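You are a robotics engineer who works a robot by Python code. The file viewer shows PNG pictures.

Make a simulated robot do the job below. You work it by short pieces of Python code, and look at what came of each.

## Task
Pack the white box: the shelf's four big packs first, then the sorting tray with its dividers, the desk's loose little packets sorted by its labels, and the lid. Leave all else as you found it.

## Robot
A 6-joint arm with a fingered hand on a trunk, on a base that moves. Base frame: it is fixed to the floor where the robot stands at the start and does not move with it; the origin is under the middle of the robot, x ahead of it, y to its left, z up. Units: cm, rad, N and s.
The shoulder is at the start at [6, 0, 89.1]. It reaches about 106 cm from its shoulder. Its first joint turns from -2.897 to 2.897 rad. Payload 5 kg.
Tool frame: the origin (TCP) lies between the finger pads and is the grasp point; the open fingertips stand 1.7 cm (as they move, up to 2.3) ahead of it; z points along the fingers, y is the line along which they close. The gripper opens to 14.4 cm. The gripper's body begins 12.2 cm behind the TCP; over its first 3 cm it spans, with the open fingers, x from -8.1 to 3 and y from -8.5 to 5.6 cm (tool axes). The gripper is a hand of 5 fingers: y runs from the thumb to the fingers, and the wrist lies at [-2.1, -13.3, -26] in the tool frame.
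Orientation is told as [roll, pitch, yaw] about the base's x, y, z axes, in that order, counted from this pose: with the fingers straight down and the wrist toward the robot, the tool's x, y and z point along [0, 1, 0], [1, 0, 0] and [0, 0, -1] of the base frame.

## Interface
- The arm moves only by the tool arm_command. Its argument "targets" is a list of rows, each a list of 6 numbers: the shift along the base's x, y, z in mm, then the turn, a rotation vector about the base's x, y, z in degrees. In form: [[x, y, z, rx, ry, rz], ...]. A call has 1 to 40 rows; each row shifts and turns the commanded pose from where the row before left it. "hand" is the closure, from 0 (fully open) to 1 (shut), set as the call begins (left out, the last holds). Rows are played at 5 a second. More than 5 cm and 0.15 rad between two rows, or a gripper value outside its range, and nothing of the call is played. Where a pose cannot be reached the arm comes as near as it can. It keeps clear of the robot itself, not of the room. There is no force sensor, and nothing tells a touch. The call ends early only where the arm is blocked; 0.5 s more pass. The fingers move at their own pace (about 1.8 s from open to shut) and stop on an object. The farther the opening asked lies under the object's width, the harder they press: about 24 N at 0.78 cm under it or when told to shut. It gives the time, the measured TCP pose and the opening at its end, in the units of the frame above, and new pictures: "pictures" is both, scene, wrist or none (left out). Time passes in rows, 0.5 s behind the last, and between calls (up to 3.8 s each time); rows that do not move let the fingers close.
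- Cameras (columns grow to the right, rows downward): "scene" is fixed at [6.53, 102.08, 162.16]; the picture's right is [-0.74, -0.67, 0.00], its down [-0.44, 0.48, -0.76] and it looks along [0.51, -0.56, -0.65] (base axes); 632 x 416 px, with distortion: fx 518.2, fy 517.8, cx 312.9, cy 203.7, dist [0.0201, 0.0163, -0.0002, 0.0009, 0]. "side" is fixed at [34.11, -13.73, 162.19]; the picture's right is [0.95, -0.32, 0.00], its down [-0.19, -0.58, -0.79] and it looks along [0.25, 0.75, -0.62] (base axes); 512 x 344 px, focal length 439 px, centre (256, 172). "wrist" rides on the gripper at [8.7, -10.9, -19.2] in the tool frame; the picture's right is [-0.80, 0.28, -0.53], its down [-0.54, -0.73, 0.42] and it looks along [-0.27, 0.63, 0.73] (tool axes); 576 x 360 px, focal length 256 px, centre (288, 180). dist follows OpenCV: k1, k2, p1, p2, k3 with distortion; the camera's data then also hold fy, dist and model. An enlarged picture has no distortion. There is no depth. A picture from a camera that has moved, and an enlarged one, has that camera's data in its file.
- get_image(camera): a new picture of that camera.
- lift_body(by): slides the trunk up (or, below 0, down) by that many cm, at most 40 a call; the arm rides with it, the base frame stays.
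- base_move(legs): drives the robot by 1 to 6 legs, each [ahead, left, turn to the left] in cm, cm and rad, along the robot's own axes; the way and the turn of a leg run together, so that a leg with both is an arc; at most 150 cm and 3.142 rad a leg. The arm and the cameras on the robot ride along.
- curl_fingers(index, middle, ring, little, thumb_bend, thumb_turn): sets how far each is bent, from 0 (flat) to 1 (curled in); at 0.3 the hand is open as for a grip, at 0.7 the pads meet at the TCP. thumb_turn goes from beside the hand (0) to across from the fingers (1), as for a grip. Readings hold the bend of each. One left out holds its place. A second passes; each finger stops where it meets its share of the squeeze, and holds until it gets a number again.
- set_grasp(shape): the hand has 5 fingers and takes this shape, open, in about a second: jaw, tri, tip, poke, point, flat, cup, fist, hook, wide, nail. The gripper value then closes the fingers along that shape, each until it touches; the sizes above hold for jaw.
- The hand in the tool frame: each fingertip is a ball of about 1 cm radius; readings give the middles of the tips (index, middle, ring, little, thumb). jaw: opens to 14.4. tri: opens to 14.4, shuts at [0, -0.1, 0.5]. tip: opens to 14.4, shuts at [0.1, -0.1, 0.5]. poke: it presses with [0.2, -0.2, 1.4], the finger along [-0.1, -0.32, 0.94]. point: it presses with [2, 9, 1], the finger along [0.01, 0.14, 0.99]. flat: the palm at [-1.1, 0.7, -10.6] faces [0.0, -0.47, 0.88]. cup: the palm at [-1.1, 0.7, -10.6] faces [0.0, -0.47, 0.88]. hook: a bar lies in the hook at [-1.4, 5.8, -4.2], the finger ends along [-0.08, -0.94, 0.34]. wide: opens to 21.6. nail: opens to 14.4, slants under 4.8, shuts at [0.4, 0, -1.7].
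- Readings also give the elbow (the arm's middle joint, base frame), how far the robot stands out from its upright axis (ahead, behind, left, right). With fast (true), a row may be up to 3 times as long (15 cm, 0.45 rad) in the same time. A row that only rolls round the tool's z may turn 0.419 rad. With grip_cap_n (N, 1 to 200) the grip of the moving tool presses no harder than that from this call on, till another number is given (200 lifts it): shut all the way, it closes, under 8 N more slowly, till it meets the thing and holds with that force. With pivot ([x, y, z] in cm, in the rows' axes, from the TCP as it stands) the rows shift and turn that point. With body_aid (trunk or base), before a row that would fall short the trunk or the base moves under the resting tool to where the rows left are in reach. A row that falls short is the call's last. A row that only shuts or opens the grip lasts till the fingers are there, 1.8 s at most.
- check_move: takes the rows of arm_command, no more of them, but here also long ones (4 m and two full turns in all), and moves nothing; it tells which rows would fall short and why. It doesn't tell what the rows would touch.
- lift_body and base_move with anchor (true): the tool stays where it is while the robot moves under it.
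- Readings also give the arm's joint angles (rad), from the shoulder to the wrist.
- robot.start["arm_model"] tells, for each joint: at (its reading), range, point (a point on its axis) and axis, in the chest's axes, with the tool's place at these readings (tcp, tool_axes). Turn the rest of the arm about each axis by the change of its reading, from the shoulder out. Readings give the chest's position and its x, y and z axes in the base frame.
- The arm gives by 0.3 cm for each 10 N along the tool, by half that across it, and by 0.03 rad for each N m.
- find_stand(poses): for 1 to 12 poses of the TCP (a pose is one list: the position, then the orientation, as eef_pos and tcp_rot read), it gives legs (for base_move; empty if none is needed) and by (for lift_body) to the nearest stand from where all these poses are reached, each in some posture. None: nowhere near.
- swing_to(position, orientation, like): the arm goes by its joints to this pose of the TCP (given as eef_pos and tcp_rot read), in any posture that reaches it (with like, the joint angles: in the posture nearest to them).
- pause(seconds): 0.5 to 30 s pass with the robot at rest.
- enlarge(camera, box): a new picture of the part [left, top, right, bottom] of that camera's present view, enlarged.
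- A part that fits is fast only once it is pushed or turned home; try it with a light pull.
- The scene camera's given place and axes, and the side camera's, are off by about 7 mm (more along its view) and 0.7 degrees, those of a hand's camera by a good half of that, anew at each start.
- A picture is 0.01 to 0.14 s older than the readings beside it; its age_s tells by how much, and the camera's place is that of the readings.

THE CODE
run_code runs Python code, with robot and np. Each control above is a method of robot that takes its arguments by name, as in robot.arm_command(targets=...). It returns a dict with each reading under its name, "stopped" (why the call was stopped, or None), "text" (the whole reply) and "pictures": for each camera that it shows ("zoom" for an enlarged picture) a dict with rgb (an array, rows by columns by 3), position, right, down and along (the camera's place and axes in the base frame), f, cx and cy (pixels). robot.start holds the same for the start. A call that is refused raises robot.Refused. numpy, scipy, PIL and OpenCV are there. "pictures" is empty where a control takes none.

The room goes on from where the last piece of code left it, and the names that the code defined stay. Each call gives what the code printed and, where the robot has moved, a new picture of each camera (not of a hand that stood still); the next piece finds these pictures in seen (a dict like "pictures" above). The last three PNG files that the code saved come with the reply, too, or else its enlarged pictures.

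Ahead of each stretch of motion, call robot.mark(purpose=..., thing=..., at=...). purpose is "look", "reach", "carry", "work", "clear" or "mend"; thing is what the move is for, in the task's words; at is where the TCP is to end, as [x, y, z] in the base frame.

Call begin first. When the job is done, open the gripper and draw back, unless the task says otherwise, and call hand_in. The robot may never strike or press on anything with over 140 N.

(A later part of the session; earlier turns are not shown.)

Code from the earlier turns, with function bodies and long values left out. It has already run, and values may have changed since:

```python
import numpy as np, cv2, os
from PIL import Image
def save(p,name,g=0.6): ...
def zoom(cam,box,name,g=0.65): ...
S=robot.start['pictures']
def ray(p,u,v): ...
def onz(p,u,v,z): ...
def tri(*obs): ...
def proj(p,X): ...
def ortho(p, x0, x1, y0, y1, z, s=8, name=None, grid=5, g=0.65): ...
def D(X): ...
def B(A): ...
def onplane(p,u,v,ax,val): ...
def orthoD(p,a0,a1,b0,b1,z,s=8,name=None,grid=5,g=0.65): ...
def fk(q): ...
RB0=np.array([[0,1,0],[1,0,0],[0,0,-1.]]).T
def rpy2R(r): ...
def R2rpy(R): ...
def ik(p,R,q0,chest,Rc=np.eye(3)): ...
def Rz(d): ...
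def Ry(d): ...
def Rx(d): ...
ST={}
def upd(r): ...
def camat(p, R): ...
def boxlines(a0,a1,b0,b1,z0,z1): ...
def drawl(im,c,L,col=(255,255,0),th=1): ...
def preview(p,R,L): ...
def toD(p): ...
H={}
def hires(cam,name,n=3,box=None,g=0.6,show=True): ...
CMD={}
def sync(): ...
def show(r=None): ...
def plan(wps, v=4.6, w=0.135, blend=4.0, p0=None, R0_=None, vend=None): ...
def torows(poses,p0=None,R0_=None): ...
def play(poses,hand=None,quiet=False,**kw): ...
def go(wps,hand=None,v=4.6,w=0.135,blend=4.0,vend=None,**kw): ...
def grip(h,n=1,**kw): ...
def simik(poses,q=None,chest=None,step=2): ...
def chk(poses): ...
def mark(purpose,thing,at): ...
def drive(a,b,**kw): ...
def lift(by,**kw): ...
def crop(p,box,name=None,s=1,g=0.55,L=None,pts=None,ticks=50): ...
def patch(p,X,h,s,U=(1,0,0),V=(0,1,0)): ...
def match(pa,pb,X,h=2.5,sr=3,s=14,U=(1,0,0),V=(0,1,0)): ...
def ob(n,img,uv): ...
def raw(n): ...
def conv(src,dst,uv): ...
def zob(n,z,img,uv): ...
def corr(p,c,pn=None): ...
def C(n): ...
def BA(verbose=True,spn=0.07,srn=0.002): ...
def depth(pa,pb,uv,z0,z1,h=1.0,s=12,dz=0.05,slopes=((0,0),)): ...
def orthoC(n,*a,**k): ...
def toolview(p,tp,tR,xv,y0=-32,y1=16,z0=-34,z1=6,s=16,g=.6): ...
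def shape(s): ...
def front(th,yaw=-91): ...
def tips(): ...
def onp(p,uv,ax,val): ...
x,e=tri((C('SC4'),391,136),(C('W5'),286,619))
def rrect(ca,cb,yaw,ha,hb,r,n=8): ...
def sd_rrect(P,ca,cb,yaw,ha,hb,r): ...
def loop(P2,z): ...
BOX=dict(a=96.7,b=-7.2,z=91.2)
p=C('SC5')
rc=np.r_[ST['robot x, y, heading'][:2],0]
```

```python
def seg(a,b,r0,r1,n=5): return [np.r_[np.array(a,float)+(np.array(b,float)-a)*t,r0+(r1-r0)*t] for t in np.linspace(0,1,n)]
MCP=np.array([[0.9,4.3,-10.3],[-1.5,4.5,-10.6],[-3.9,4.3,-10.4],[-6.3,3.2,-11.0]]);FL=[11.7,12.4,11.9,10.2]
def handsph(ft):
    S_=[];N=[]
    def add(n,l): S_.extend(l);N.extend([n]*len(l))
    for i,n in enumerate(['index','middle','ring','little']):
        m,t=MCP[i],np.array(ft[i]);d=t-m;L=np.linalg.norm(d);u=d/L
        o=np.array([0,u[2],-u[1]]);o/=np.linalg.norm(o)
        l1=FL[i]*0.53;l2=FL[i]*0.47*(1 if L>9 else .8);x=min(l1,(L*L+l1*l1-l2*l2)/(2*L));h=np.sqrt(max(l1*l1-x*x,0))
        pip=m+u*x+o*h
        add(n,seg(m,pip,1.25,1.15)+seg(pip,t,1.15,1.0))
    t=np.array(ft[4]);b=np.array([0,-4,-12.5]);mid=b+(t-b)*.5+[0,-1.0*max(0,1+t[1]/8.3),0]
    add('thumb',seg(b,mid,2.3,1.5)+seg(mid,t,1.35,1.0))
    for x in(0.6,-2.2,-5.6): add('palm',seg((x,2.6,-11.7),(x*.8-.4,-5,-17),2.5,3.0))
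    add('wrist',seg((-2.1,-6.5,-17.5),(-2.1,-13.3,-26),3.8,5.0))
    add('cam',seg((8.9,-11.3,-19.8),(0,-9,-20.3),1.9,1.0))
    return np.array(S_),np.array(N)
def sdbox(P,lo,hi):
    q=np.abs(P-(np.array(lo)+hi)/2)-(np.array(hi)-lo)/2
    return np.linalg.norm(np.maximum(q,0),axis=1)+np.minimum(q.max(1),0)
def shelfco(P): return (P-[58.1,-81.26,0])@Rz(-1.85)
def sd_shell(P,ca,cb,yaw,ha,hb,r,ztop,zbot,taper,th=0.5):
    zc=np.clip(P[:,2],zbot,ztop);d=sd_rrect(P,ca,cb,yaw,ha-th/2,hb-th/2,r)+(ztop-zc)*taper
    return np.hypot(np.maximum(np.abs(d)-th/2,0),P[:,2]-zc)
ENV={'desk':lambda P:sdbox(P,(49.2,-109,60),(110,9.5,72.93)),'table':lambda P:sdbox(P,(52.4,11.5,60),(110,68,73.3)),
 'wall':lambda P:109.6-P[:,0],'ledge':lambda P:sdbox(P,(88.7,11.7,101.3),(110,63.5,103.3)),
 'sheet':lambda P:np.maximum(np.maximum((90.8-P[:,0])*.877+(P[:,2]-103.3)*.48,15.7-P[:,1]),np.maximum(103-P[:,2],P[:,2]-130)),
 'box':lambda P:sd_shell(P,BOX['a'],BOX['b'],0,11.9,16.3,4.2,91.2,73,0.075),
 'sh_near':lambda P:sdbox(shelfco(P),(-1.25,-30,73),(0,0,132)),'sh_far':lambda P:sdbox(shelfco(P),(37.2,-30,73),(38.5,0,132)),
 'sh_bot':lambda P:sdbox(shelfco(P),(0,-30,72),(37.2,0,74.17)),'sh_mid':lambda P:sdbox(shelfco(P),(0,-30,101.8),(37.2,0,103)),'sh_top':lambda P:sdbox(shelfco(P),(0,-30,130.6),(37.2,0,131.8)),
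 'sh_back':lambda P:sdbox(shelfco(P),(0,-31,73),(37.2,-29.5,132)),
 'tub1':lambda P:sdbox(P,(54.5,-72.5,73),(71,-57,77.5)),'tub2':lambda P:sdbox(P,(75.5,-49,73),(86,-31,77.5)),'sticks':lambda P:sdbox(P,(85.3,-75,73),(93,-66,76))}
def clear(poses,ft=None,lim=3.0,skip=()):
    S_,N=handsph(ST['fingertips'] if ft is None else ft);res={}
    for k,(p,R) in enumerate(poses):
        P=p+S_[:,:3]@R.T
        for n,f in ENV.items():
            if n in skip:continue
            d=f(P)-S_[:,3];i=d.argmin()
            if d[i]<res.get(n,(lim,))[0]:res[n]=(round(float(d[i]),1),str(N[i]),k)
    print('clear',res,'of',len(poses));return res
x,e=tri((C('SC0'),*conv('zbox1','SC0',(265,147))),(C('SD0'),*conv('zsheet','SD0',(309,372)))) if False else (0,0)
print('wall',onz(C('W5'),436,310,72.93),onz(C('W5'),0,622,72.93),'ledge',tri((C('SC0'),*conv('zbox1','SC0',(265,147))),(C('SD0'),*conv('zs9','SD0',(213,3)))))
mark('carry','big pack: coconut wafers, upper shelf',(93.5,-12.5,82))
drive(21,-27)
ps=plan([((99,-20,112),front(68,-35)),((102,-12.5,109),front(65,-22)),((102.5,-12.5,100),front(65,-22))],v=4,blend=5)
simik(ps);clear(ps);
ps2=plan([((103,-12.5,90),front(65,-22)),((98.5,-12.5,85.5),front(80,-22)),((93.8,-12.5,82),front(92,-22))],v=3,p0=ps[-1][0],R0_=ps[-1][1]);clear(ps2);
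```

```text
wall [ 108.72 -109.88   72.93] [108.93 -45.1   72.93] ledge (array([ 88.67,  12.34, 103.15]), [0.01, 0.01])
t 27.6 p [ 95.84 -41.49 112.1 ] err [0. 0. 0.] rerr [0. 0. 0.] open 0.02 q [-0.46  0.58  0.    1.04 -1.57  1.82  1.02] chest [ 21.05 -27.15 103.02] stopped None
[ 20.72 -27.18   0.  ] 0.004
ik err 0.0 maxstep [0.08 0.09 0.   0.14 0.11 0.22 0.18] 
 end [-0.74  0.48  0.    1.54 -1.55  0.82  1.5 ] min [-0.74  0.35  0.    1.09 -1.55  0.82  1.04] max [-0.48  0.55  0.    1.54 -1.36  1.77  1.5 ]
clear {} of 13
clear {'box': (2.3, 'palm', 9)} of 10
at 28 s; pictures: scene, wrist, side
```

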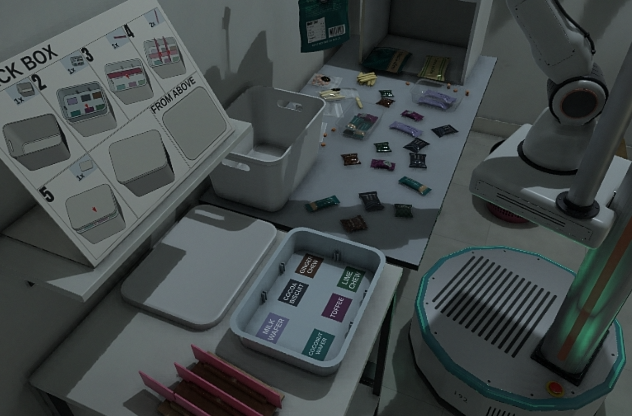

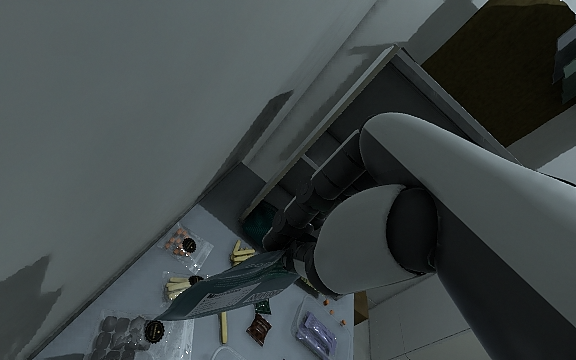

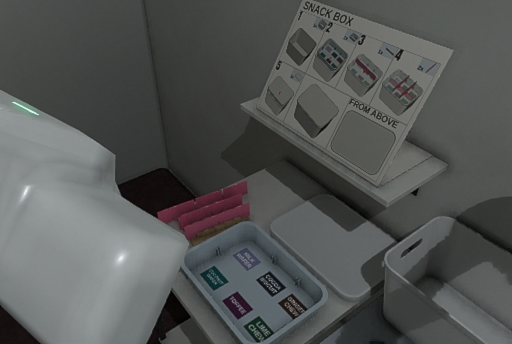

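```python
play(ps);print(ST['fingertips'])
hires('scene','SC6',n=4,box=(190,0,348,210));hires('wrist','W6',n=2);
```

```text
t 34.5 p [102.37 -12.39 100.1 ] err [-0.13  0.11  0.1 ] rerr [0.02 0.2  0.05] open 0.02 q [-0.74  0.48  0.    1.54 -1.54  0.82  1.49] chest [ 21.03 -27.09 103.03] stopped None
[[ 0.99 -0.55  0.29]
 [-1.3   1.26  0.91]
 [-3.59 -0.56 -9.27]
 [-5.23 -0.68 -9.97]
 [-1.36 -0.76  0.3 ]]
at 36 s; pictures: scene, wrist, side, SC6.png, W6.png
```

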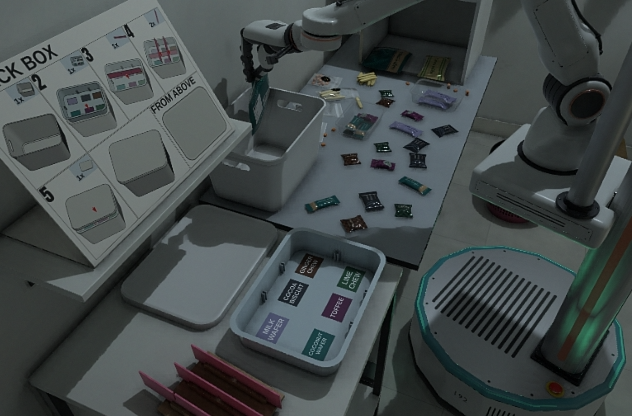

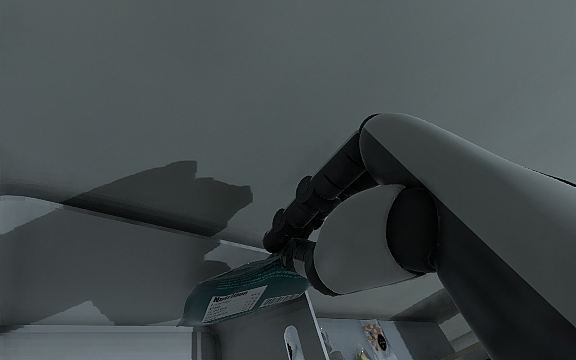

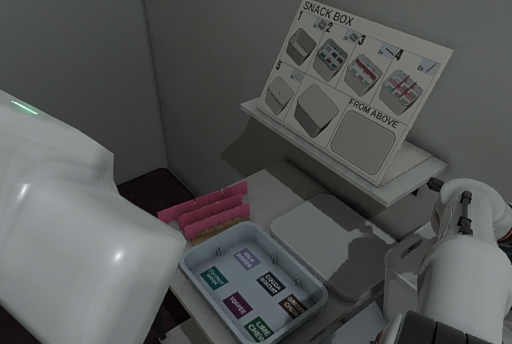

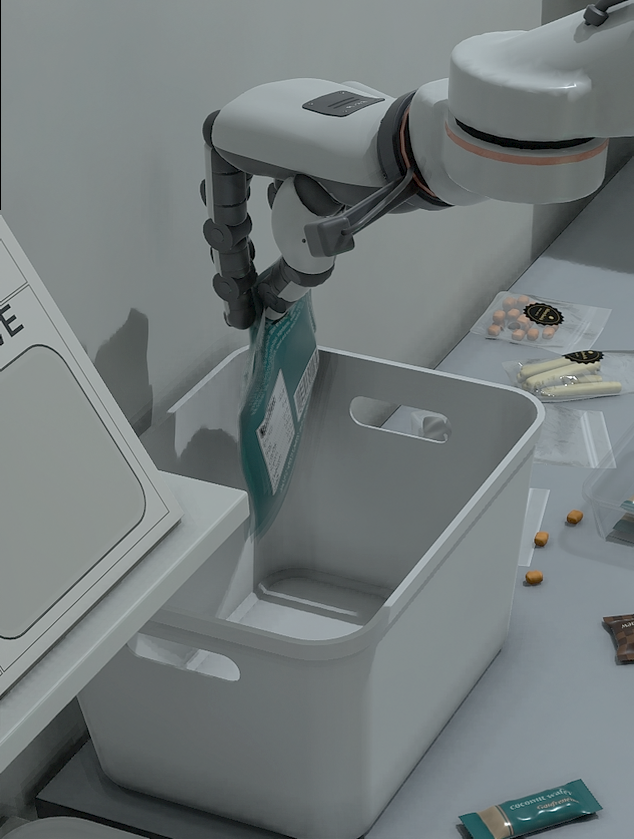

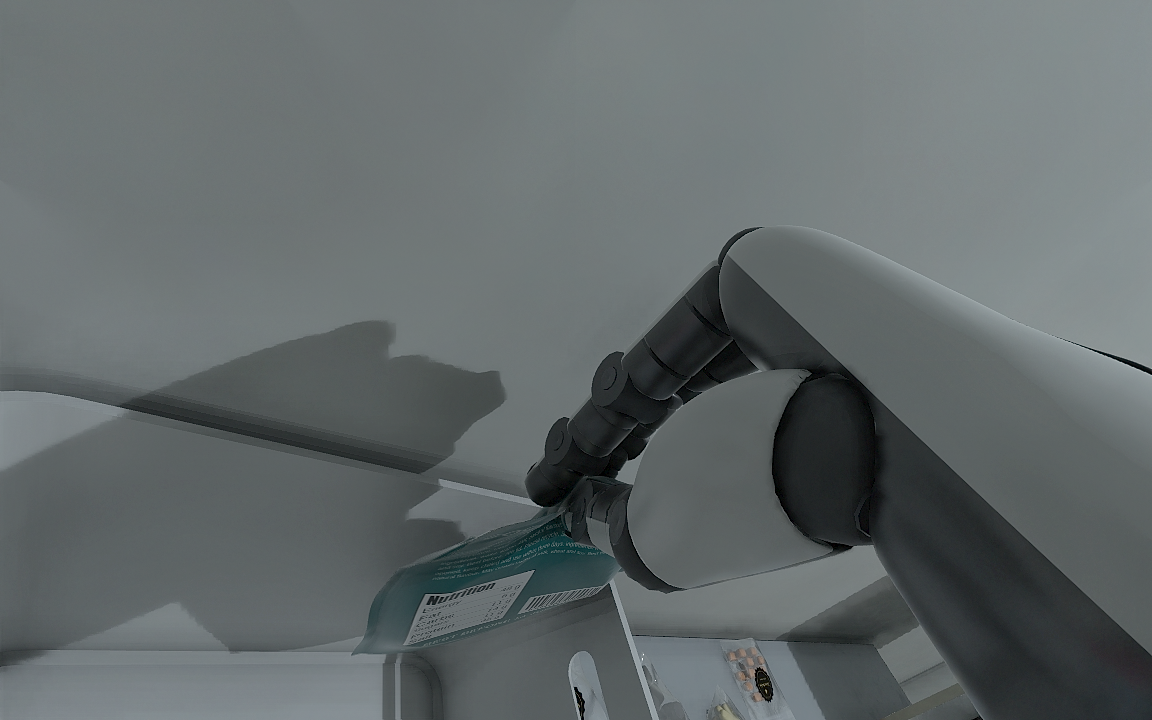

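```python
ps2=plan([((103.3,-12.5,90),front(65,-22)),((98.5,-12.5,85.3),front(80,-22)),((93.6,-12.5,81.5),front(92,-22))],v=3);clear(ps2)
play(ps2)
mark('clear','big pack: coconut wafers, upper shelf',(96,-13,99))
grip(0.75)
ps=plan([((96.5,-12.5,88),front(92,-22)),((95,-14,99),front(95,-15))],v=4);clear(ps);play(ps)
hires('wrist','W7',n=2);
```

```text
clear {'box': (2.1, 'palm', 9)} of 10
t 41.8 p [ 93.53 -12.56  81.46] err [-0.07 -0.06 -0.04] rerr [ 0.11 -0.04  0.02] open 0.02 q [-0.67  0.59  0.    1.64 -0.95  0.66  1.15] chest [ 21.03 -27.1  103.02] stopped None
t 43.1 p [ 93.55 -12.54  81.47] err [-0.05 -0.04 -0.03] rerr [ 0.18 -0.01 -0.04] open 3.78 q [-0.67  0.59  0.    1.64 -0.95  0.66  1.15] chest [ 21.03 -27.1  103.02] stopped None
clear {'box': (2.7, 'little', 0)} of 7
t 45.1 p [ 94.87 -14.09  99.  ] err [-0.13 -0.09  0.  ] rerr [-0.15  0.08  0.08] open 3.73 q [-0.6   0.44  0.    1.41 -0.63  0.98  0.45] chest [ 21.03 -27.11 103.02] stopped None
at 45 s; pictures: scene, wrist, side, W7.png
```

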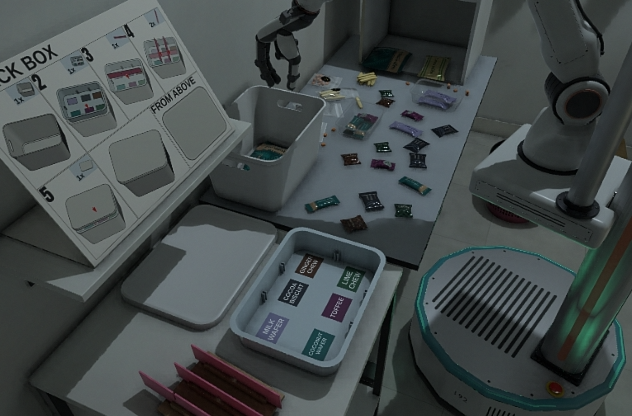

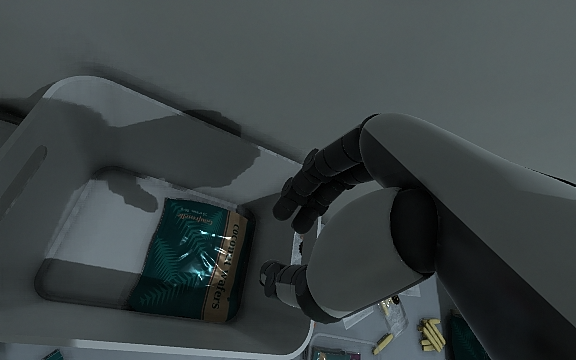

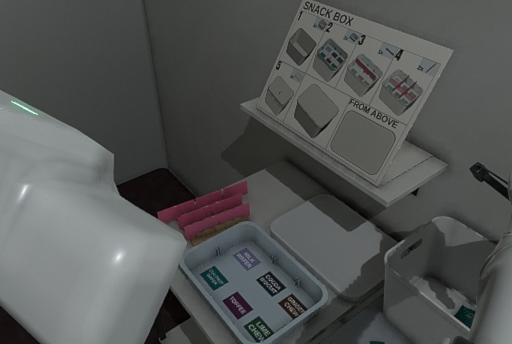

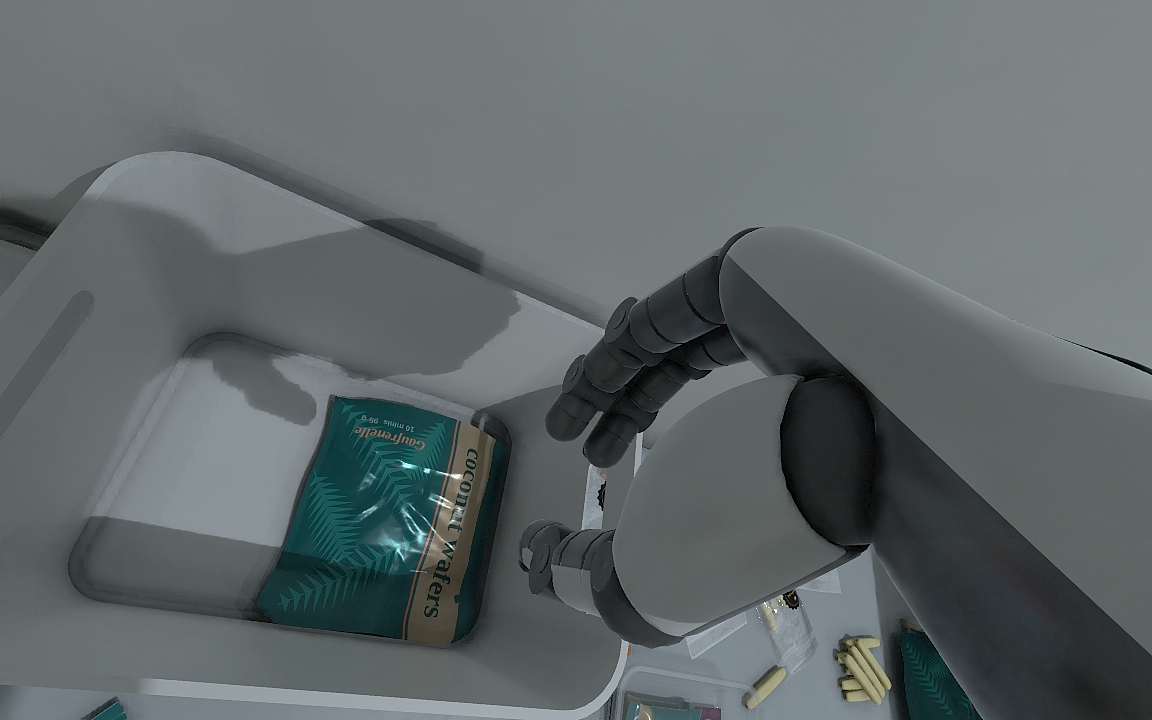

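```python
H['c1']['cam']='scene'
def curve(pa,uvs,pb,poly,z0,z1):
    poly=np.array(poly,float);out=[]
    for uv in uvs:
        best=(1e9,None)
        for z in np.arange(z0,z1,0.02):
            X=onz(pa,*uv,z);q=proj(pb,X)[0]
            d=min(np.linalg.norm(a+(b-a)*np.clip((q-a)@(b-a)/((b-a)@(b-a)),0,1)-q) for a,b in zip(poly[:-1],poly[1:]))
            if d<best[0]:best=(d,X)
        out.append(best[1])
    return np.array(out)
print(curve(C('W2l'),[(125,292),(170,322),(205,353),(240,381),(290,416),(339,447),(390,483),(435,515)],C('c1'),[(117,518),(135,529),(180,539),(220,550),(260,558),(313,563),(350,570),(390,577)],73,77))
def ftips(g,base=None):
    ft=np.array(ST['fingertips'] if base is None else base,float).copy()
    for i in range(4):
        if ft[i,2]>-5: ft[i,1]=g/2+1.0
    ft[4,1]=-g/2-1.1;return ft
Rg=front(47,-90);ft=ftips(2.6)
def tcp_for(tip,ti,R,ft): return np.array(tip,float)-R@ft[ti]
p1=tcp_for((84,-73.5,78.5),4,Rg,ft);p2=tcp_for((84,-76.6,74.15),4,Rg,ft);p3=tcp_for((84,-80.3,74.1),4,Rg,ft)
print(p1,p2,p3,p3+ft@Rg.T)
ps=plan([((90,-40,101),front(80,-50)),((84,-64,88),front(52,-88)),(p1,Rg)],blend=8)
simik(ps);clear(ps,ft);clear([(p2,Rg),(p3,Rg)],ft);chk(ps)
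```

```text
[[ 92.98 -78.75  74.46]
 [ 91.39 -78.91  74.32]
 [ 89.89 -78.74  74.3 ]
 [ 88.47 -78.68  74.26]
 [ 86.54 -78.64  74.32]
 [ 84.68 -78.57  74.54]
 [ 82.7  -78.55  74.56]
 [ 80.93 -78.51  74.6 ]]
[ 83.98 -74.98  80.44] [ 83.98 -78.08  76.09] [ 83.98 -81.78  76.04] [[ 85.2  -83.8   77.24]
 [ 82.75 -83.79  77.25]
 [ 80.41 -75.66  81.17]
 [ 78.88 -74.97  81.71]
 [ 84.   -80.3   74.1 ]]
ik err 0.0 maxstep [0.1  0.2  0.   0.15 0.31 0.2  0.32] 
 end [-0.01  0.93  0.    1.58 -2.15  1.47  2.08] min [-0.59  0.22  0.    1.44 -2.15  0.93  0.51] max [-0.01  0.93  0.    1.86 -0.67  1.47  2.08]
clear {'sticks': (1.8, 'thumb', 16)} of 17
clear {'desk': (0.2, 'thumb', 1), 'sh_bot': (0.8, 'thumb', 1), 'sticks': (0.1, 'thumb', 0)} of 2
every row is in reach
fingertips at the last pose, as now bent (base frame): [[105.7, -45.4, 82.0], [103.4, -46.2, 82.0], [98.5, -38.9, 85.6], [96.7, -38.7, 86.2], [103.2, -41.7, 78.2]]
at 45 s; pictures: scene, wrist, side
```

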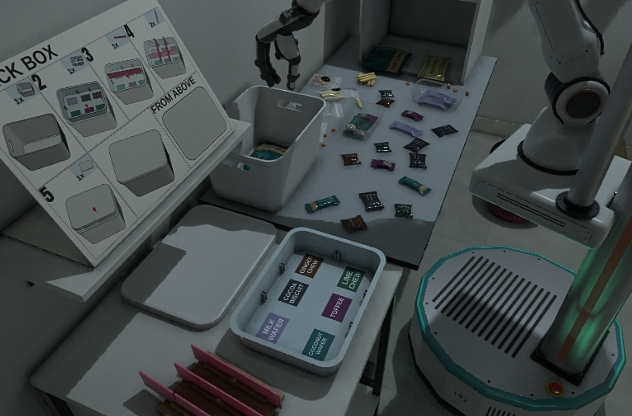

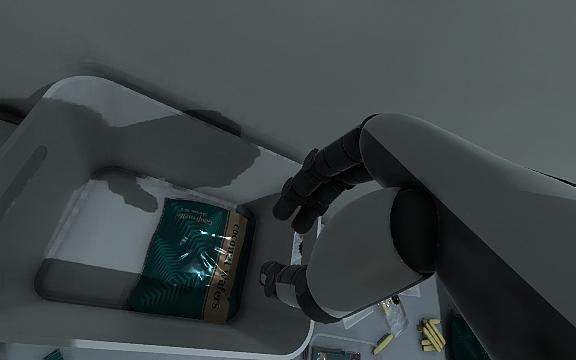

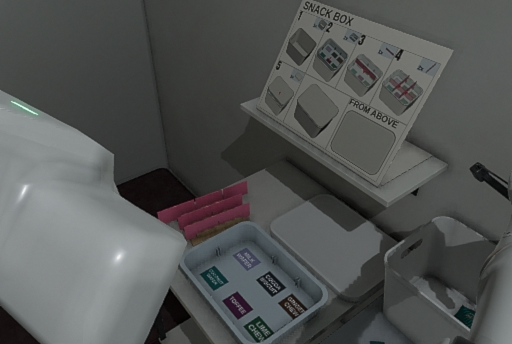

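```python
Rg=front(73,-90);ft=ftips(4.4)
pg=tcp_for((84.3,-77.35,74.05),4,Rg,ft);print(pg,pg+ft@Rg.T)
mark('reach','big pack: coconut wafers, lower shelf',pg)
ps=plan([((90,-42,100),front(85,-50)),((84.3,-72,86),front(74,-88)),(pg+[0,0.3,2.5],Rg)],blend=8)
simik(ps);clear(ps,ft);clear([(pg,Rg)],ft)
play(ps,hand=0.695);print(tips())
hires('wrist','W8',n=4,box=(120,130,400,330),g=.45);hires('scene','SC8',n=6,box=(340,25,445,95),g=.5);
```

```text
[ 84.28 -80.39  75.41] [[ 85.5  -83.59  75.86]
 [ 83.05 -83.59  75.87]
 [ 80.71 -77.14  82.71]
 [ 79.18 -76.75  83.49]
 [ 84.3  -77.35  74.05]]
ik err 0.0 maxstep [0.1  0.16 0.   0.12 0.14 0.04 0.2 ] 
 end [ 0.18  0.87  0.    1.41 -1.56  0.96  1.76] min [-0.58  0.25  0.    1.41 -1.56  0.92  0.5 ] max [ 0.18  0.87  0.    1.75 -0.66  1.01  1.76]
clear {'sticks': (1.1, 'thumb', 17), 'desk': (2.6, 'thumb', 18)} of 19
clear {'desk': (0.1, 'thumb', 0), 'sh_bot': (0.7, 'index', 0), 'sticks': (0.5, 'thumb', 0)} of 1
t 49.4 p [ 84.17 -80.31  77.97] err [-0.11 -0.22  0.06] rerr [0.27 0.11 0.09] open 4.41 q [ 0.18  0.87  0.    1.41 -1.55  0.96  1.75] chest [ 20.95 -27.36 102.91] stopped None
[[ 85.39 -83.49  78.43]
 [ 82.95 -83.48  78.43]
 [ 80.61 -77.1   85.29]
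 [ 79.08 -76.72  86.08]
 [ 84.12 -77.4   76.61]]
at 49 s; pictures: scene, wrist, side, W8.png, SC8.png
```

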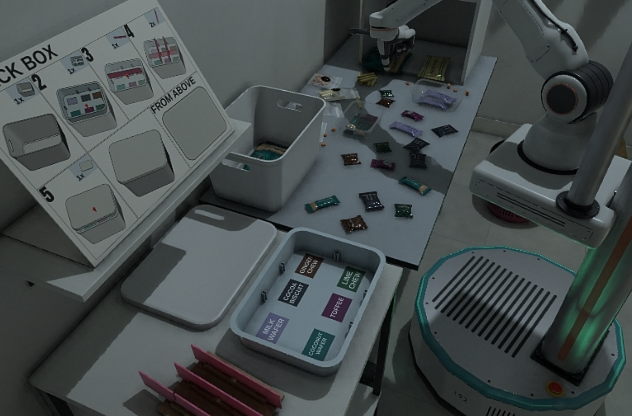

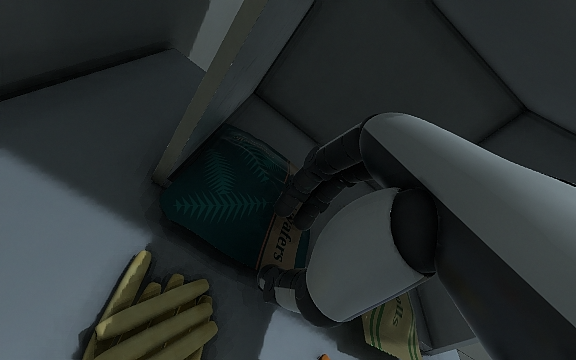

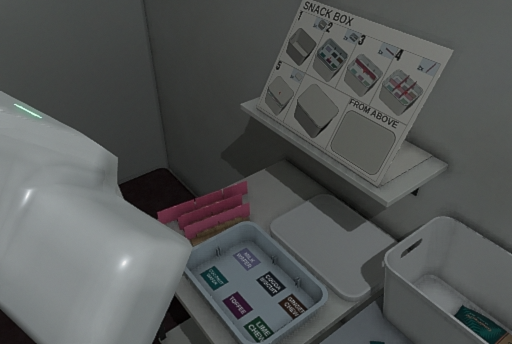

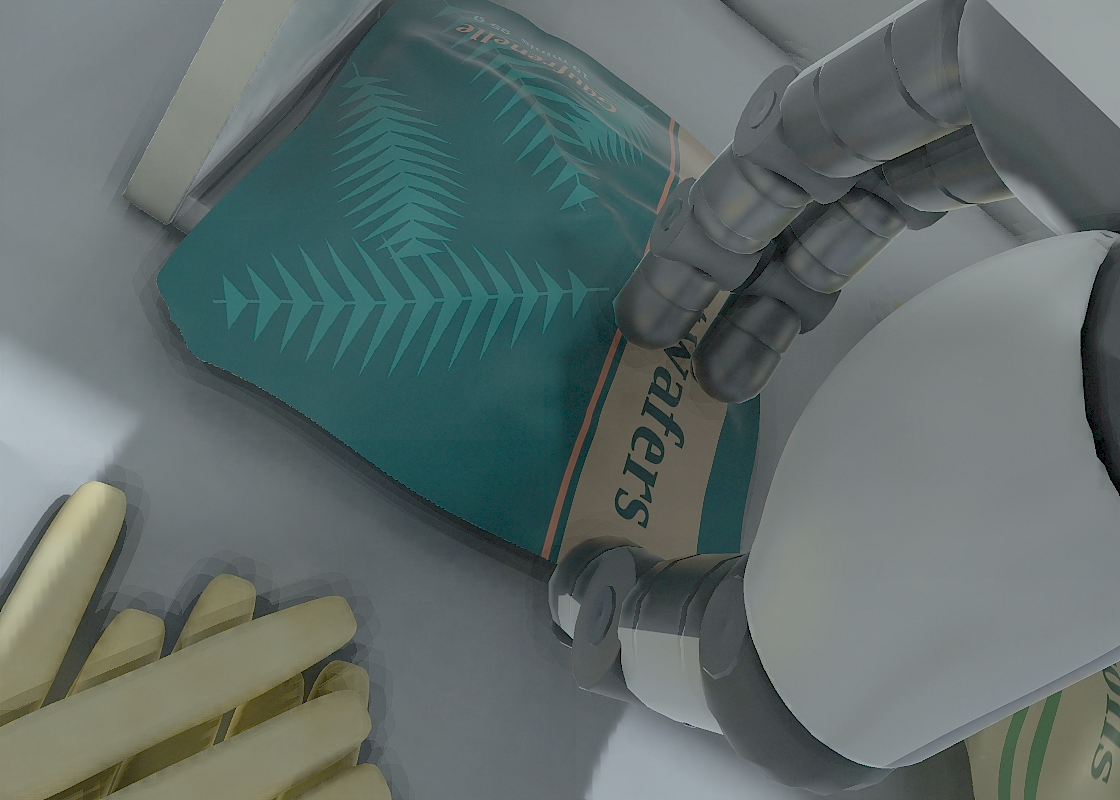

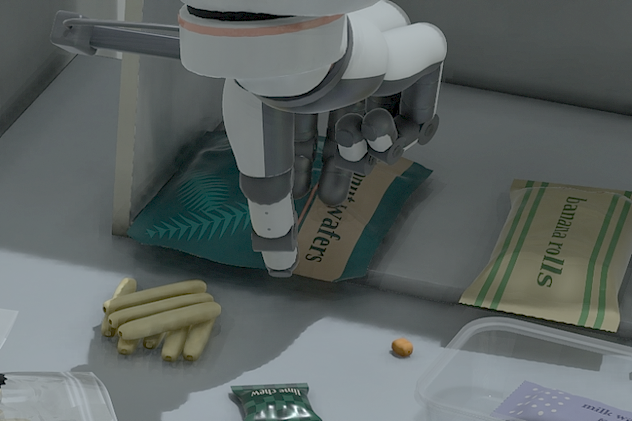

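```python
print(tri((C('W8'),547,558),(C('W2l'),339,446)))
go([(pg+[0.1,0.28,-0.05],Rg)],v=2);print(tips())
p=CMD['p'].copy()
play([(p+[0,0,0.1],Rg),(p+[0,0,0.25],Rg),(p+[0,0,0.4],Rg),(p+[0,0,0.45],Rg),(p+[0,0,0.45],Rg)],hand=1.0,grip_cap_n=18);print(ST['fingertips'],tips())
hires('wrist','W9',n=4,box=(120,130,400,330),g=.45);hires('scene','SC9',n=6,box=(340,25,445,95),g=.5);
```

```text
(array([ 84.63, -78.46,  74.89]), [0.11, 0.11])
t 50.7 p [ 84.27 -80.18  75.76] err [-0.11 -0.08  0.4 ] rerr [ 0.21 -0.11  0.16] open 4.43 q [ 0.18  0.92  0.    1.39 -1.58  0.95  1.79] chest [ 20.91 -27.33 102.92] stopped None
[[ 85.48 -83.36  76.23]
 [ 83.04 -83.36  76.22]
 [ 80.67 -76.97  83.07]
 [ 79.14 -76.6   83.85]
 [ 84.22 -77.17  74.38]]
t 52.2 p [ 84.3  -80.32  75.9 ] err [-0.08 -0.22  0.09] rerr [-0.07 -0.05  0.14] open 1.1 q [ 0.18  0.91  0.    1.4  -1.58  0.95  1.79] chest [ 20.95 -27.36 102.91] stopped None
[[ 1.24  1.26  0.66]
 [-1.29  1.37  0.59]
 [-3.57 -0.97 -7.93]
 [-5.1  -1.11 -8.79]
 [ 0.12 -1.74  0.47]] [[ 85.55 -81.72  75.64]
 [ 83.02 -81.81  75.74]
 [ 80.72 -77.08  83.19]
 [ 79.19 -76.69  83.97]
 [ 84.42 -78.8   74.94]]
at 53 s; pictures: scene, wrist, side, W9.png, SC9.png
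```

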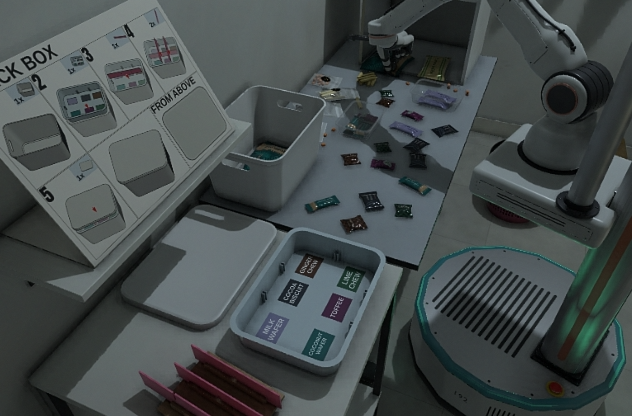

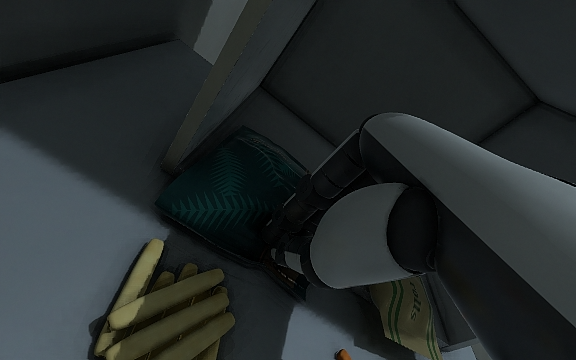

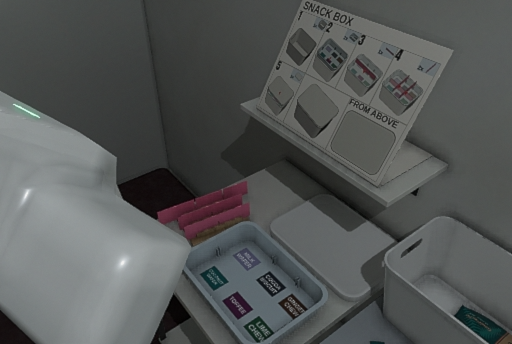

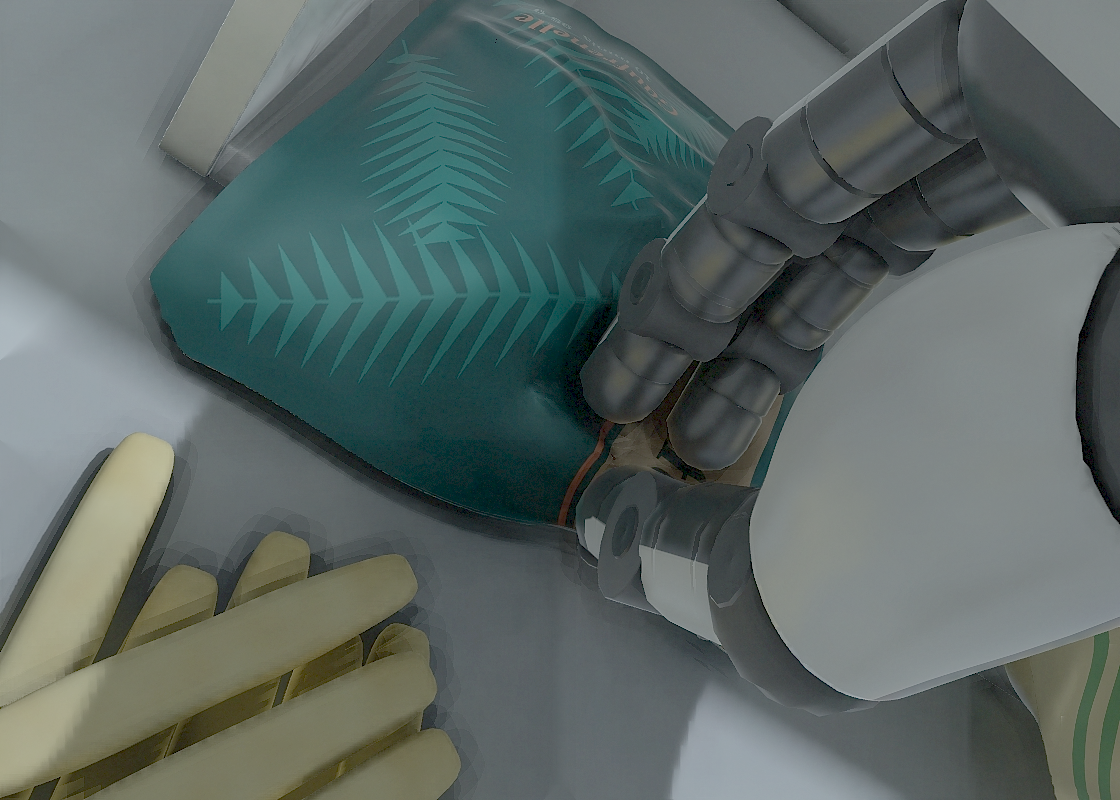

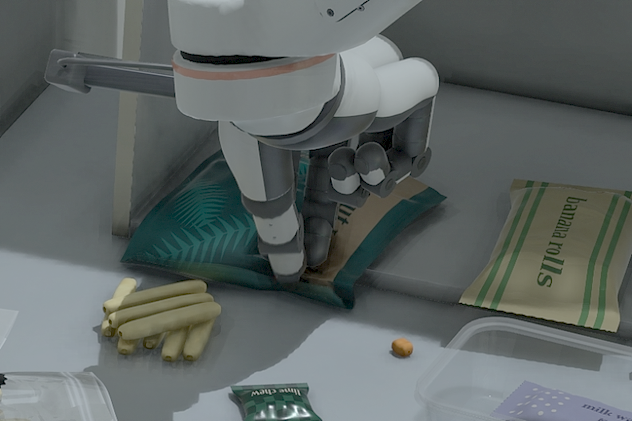

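```python
mark('carry','big pack: coconut wafers, lower shelf',(93.5,-2,82))
ps=plan([((84,-80,80),Rg),((83.6,-78.5,85),front(68,-90))],v=2);clear(ps,skip=('desk','sh_bot','sticks'))
play(ps,grip_cap_n=24);print(ST['fingertips'])
hires('wrist','W10',n=3,box=(60,100,400,360),g=.45);hires('scene','SC10',n=6,box=(330,10,445,95),g=.5);
```

```text
clear {} of 7
t 56.1 p [ 83.58 -78.39  85.03] err [-0.02  0.11  0.03] rerr [-0.    0.32 -0.06] open 0.04 q [ 0.13  0.73  0.    1.5  -1.64  1.06  1.74] chest [ 20.95 -27.35 102.91] stopped None
[[ 1.16  0.27  0.65]
 [-1.37  0.11  0.49]
 [-3.51 -0.64 -9.3 ]
 [-5.2  -0.76 -9.93]
 [-0.06 -0.44  0.34]]
at 57 s; pictures: scene, wrist, side, W10.png, SC10.png
```

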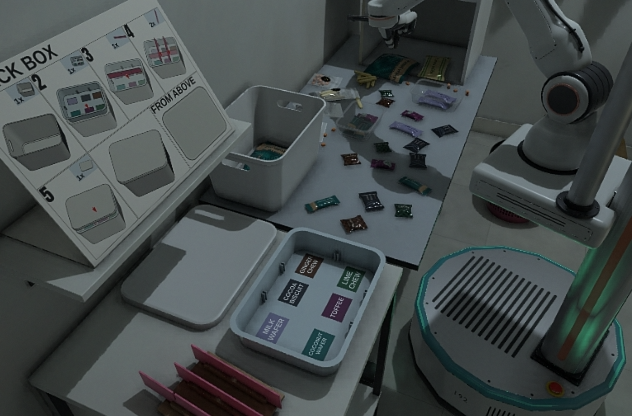

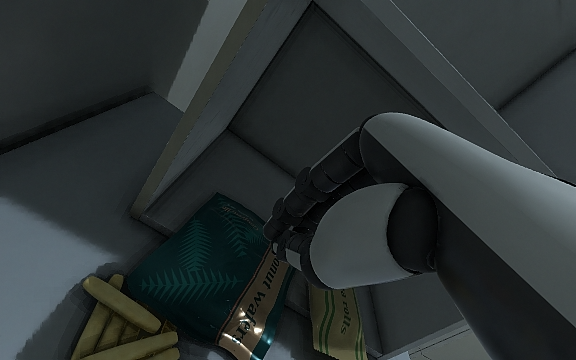

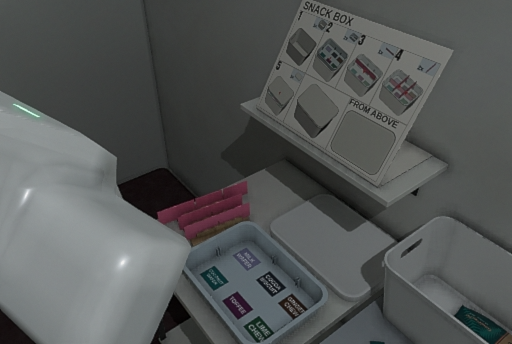

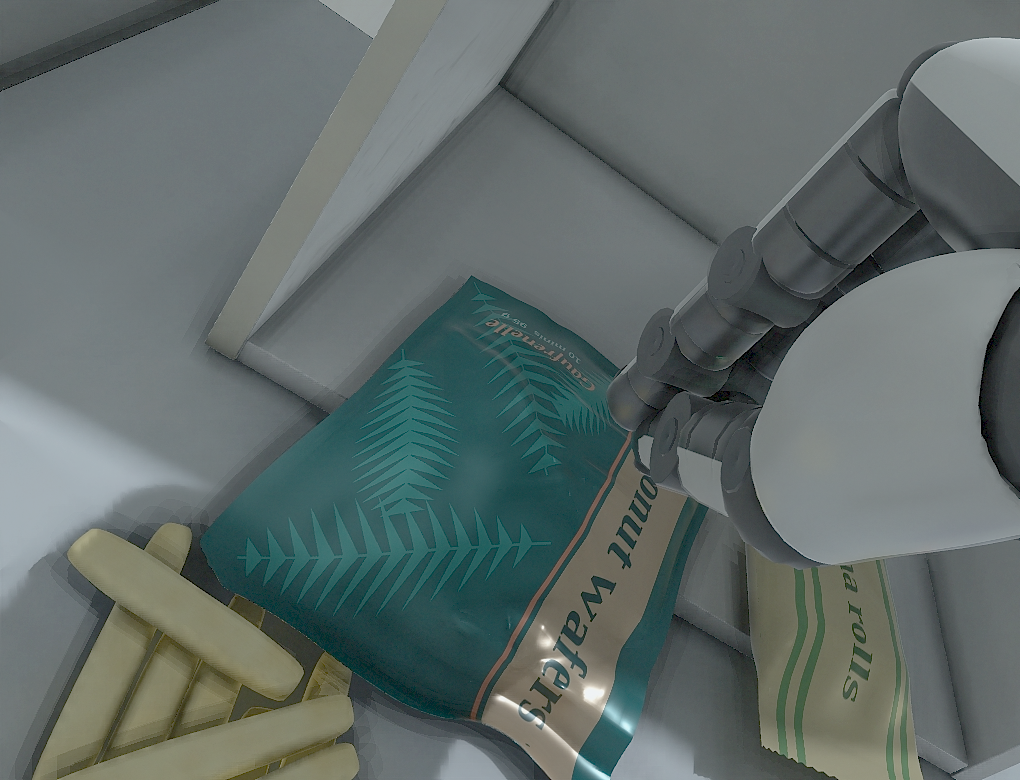

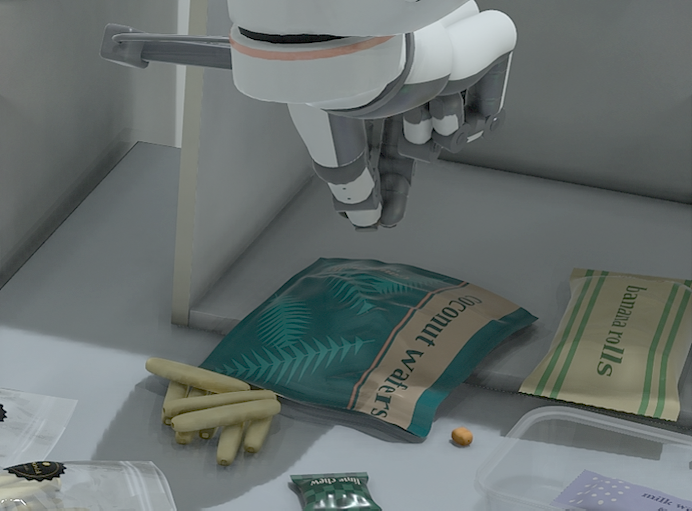

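```python
hires('wrist','W10b',n=6,box=(60,250,300,360),g=.45,show=False);hires('scene','SC10b',n=6,box=(340,45,445,110),g=.5)
a=orthoC('W2l',70,100,-92,-60,75,s=22,g=.5,grid=2);b=orthoC('W10',70,100,-92,-60,75,s=22,g=.5,grid=2)
Image.fromarray(np.hstack([a,b])).save('o.png')
a=crop(H['SC8'],(80,255,280,385),s=3.5,g=.5)['rgb'];
q=H['SC10b'];u0=conv('SC8','SC10b',(80,255));u0=[int(u0[0]),int(u0[1])]
b=crop(q,(u0[0],u0[1],u0[0]+200,u0[1]+130),s=3.5,g=.5)['rgb']
Image.fromarray(np.hstack([a,b])).save('o2.png')
```

```text
at 60 s; pictures: SC10b.png, o.png, o2.png
```

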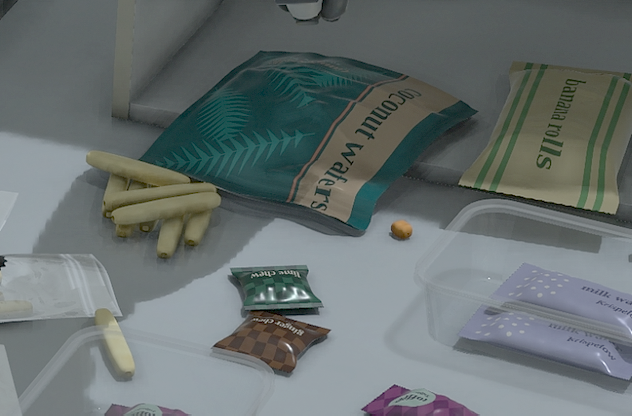

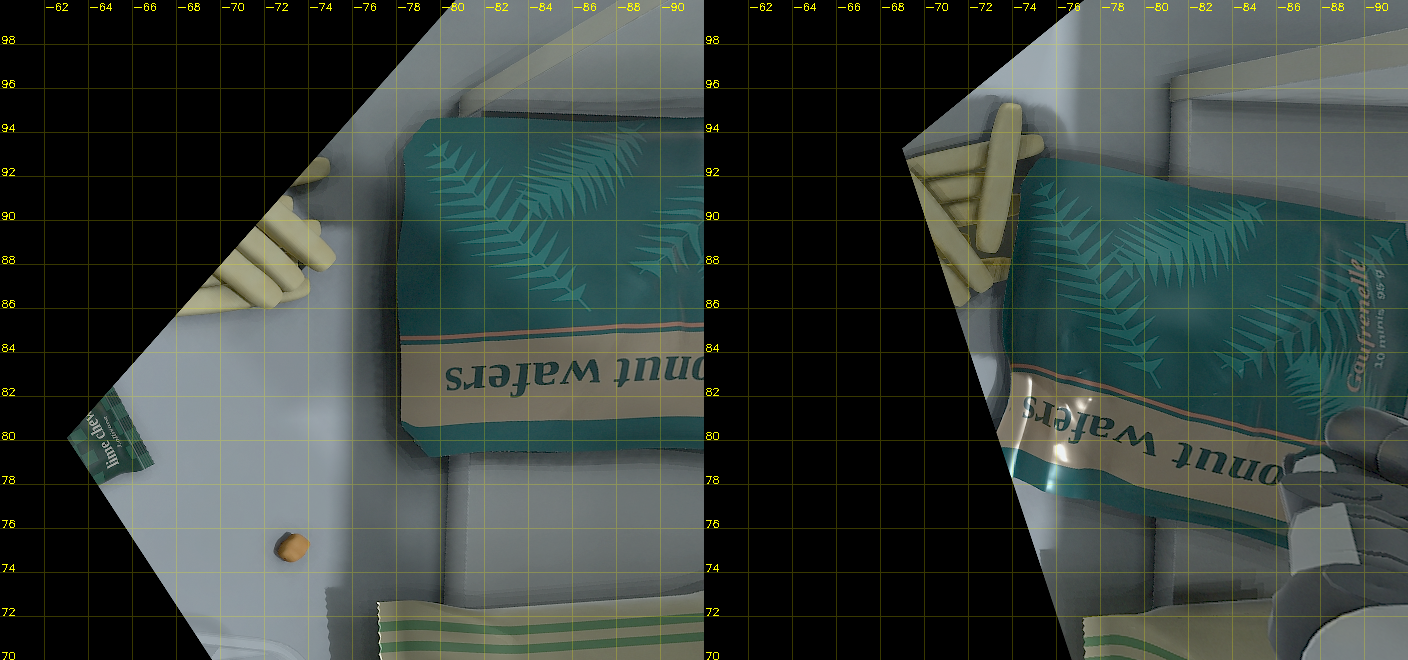

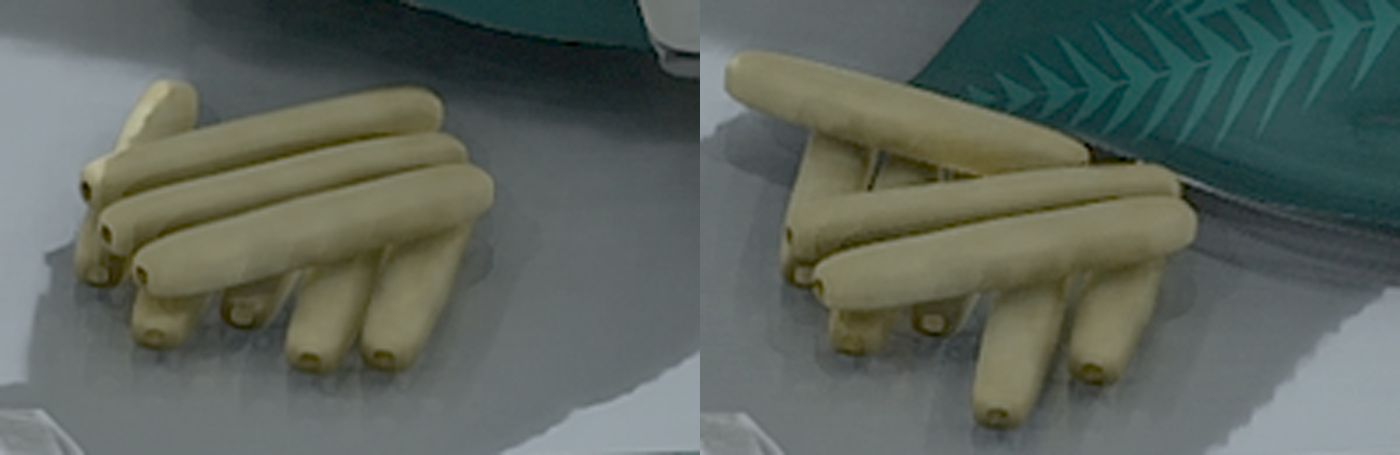

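```python
sl=[(i,j) for i in(-.2,0,.2) for j in(-.4,-.2,0,.2)]
for uv in [(540,710),(565,660),(590,600),(615,550),(645,490),(270,555),(400,555),(520,545),(405,480),(405,390),(545,460),(520,380),(530,340),(490,298)]:
    print(uv,depth(C('W10'),C('SC10b'),uv,73.2,78,h=1.0,dz=0.1,slopes=sl))
print(tri((C('W10'),472,276),(C('SC10b'),262,51)),tri((C('W10'),472,717),(C('SC10b'),289,201)))
print(curve(C('W10'),[(440,308),(390,358),(340,408),(290,455),(240,502),(203,537)],C('SC10b'),[(262,51),(232,70),(205,93),(180,117),(160,138),(138,161)],73,77))
print(curve(C('W10'),[(706,510),(690,565),(676,610),(655,680),(630,740),(610,778)],C('SC10b'),[(477,111),(447,130),(420,157),(396,178),(378,198),(366,230)],73,77))
print(onz(C('SC10b'),477,111,74.7),onz(C('SC10b'),366,230,73.5))
```

```text
(540, 710) (np.float64(0.63), array([ 80.73, -75.59,  73.9 ]))
(565, 660) (np.float64(0.73), array([ 80.4 , -77.27,  74.3 ]))
(590, 600) (np.float64(0.87), array([ 80.24, -79.32,  75.  ]))
(615, 550) (np.float64(0.85), array([ 79.89, -81.34,  75.6 ]))
(645, 490) (np.float64(0.63), array([ 79.17, -84.49,  76.  ]))
(270, 555) (np.float64(0.94), array([ 91.13, -74.04,  77.9 ]))
(400, 555) (np.float64(0.66), array([ 87.05, -78.74,  73.2 ]))
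(520, 545) (np.float64(0.56), array([ 83.56, -79.92,  75.1 ]))
(405, 480) (np.float64(0.73), array([ 88.33, -80.3 ,  74.8 ]))
(405, 390) (np.float64(0.8), array([ 90.21, -81.03,  77.9 ]))
(545, 460) (np.float64(0.71), array([ 83.51, -84.22,  74.9 ]))
(520, 380) (np.float64(0.46), array([ 85.48, -88.5 ,  74.  ]))
(530, 340) (np.float64(0.72), array([ 86.57, -87.58,  77.1 ]))
(490, 298) (np.float64(0.81), array([ 88.52, -91.52,  74.7 ]))
(array([ 89.77, -92.51,  74.42]), [0.04, 0.04]) (array([ 82.61, -74.94,  73.3 ]), [0.16, 0.16])
[[ 90.32 -89.03  74.74]
 [ 91.01 -85.03  74.7 ]
 [ 91.56 -82.01  74.4 ]
 [ 92.09 -79.71  73.94]
 [ 92.54 -77.72  73.5 ]
 [ 92.84 -76.3   73.36]]
[[ 75.08 -86.45  74.88]
 [ 75.75 -83.15  74.88]
 [ 76.18 -80.92  74.74]
 [ 76.78 -77.87  74.66]
 [ 77.24 -75.8   74.18]
 [ 77.32 -74.85  73.32]]
[ 74.51 -88.83  74.7 ] [ 77.09 -73.05  73.5 ]
at 60 s; pictures: none, as the robot has not moved
```

```python
def side(yaw,tau,roll=0): return Rz(yaw)@Rx(-tau)@Ry(roll)@RB0
mark('mend','big pack: coconut wafers, lower shelf',(83.3,-84.4,76))
Rg=side(-12,22)
ps=plan([((82,-74,85),side(-50,12)),((82.5,-78,82),Rg)],v=4)
simik(ps);clear(ps,ftips(14));
ftw=np.array([[.9,9.1,0],[-1.6,9.1,0],[-3.9,9.1,-.5],[-6.1,9,-3],[0,-9.1,0]]);clear(ps,ftw);clear([(np.array([83.35,-84.45,75.7]),Rg)],ftw)
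```

```text
ik err 0.0 maxstep [0.05 0.07 0.   0.06 0.49 0.17 0.63] 
 end [ 0.38  0.63  0.    1.61  0.11  0.2  -0.82] min [ 0.14  0.58  0.    1.53 -1.62  0.2  -0.82] max [0.38 0.71 0.   1.62 0.11 1.02 1.72]
clear {} of 14
clear {} of 14
clear {'desk': (1.4, 'index', 0), 'sh_far': (1.7, 'middle', 0), 'sh_bot': (0.2, 'index', 0), 'sh_mid': (2.6, 'wrist', 0)} of 1
at 60 s; pictures: none, as the robot has not moved
```

```python
pg=np.array([83.35,-84.45,75.7])
full=plan([((82,-74,85),side(-50,12)),((82.8,-80,81),Rg),(pg+[0,0,3],Rg),(pg,Rg)],v=4,blend=3)
for dz in(0,-8,-14):
    c=D(ST['chest position'])+[0,0,dz];o=simik(full,chest=c,step=1);print(o[:,4:].T)
```

```text
ik err 0.0 maxstep [0.03 0.07 0.   0.08 0.38 0.1  0.49] 
 end [ 0.45  0.85  0.    1.4   0.37  0.2  -1.14] min [ 0.14  0.58  0.    1.4  -1.62  0.2  -1.14] max [0.45 0.85 0.   1.61 0.37 1.02 1.72]
[[-1.62 -1.59 -1.52 -1.42 -1.28 -1.12 -0.95 -0.87 -0.8  -0.67 -0.43 -0.05  0.22  0.28  0.33  0.37  0.37]
 [ 1.02  0.94  0.84  0.75  0.67  0.62  0.58  0.5   0.4   0.32  0.24  0.21  0.22  0.24  0.22  0.2   0.2 ]
 [ 1.72  1.66  1.54  1.39  1.2   0.96  0.71  0.55  0.41  0.2  -0.13 -0.62 -0.97 -1.06 -1.11 -1.14 -1.14]]
ik err 0.0 maxstep [0.03 0.07 0.   0.07 0.23 0.09 0.33] 
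 end [ 0.45  0.73  0.    1.39  0.16  0.34 -0.99] min [ 0.14  0.48  0.    1.38 -1.53  0.34 -0.99] max [0.45 0.73 0.   1.55 0.16 1.07 1.53]
[[-1.53 -1.47 -1.38 -1.26 -1.12 -0.97 -0.82 -0.73 -0.64 -0.51 -0.32 -0.09  0.06  0.11  0.14  0.16  0.16]
 [ 1.07  1.    0.9   0.83  0.77  0.74  0.72  0.65  0.56  0.47  0.41  0.38  0.39  0.4   0.37  0.34  0.34]
 [ 1.53  1.45  1.31  1.14  0.94  0.7   0.47  0.31  0.15 -0.06 -0.33 -0.67 -0.9  -0.96 -0.98 -0.99 -0.99]]
ik err 0.0 maxstep [0.03 0.07 0.   0.07 0.18 0.09 0.27] 
 end [ 0.45  0.66  0.    1.35  0.06  0.47 -0.96] min [ 0.14  0.43  0.    1.33 -1.46  0.47 -0.96] max [0.45 0.66 0.   1.49 0.06 1.12 1.37]
[[-1.46 -1.4  -1.3  -1.17 -1.04 -0.89 -0.77 -0.68 -0.58 -0.46 -0.31 -0.13 -0.01  0.02  0.05  0.06  0.06]
 [ 1.12  1.05  0.97  0.91  0.87  0.85  0.84  0.78  0.69  0.61  0.55  0.52  0.52  0.53  0.49  0.47  0.47]
 [ 1.37  1.29  1.14  0.97  0.76  0.54  0.33  0.17  0.01 -0.19 -0.43 -0.7  -0.89 -0.94 -0.96 -0.96 -0.96]]
at 60 s; pictures: none, as the robot has not moved
```

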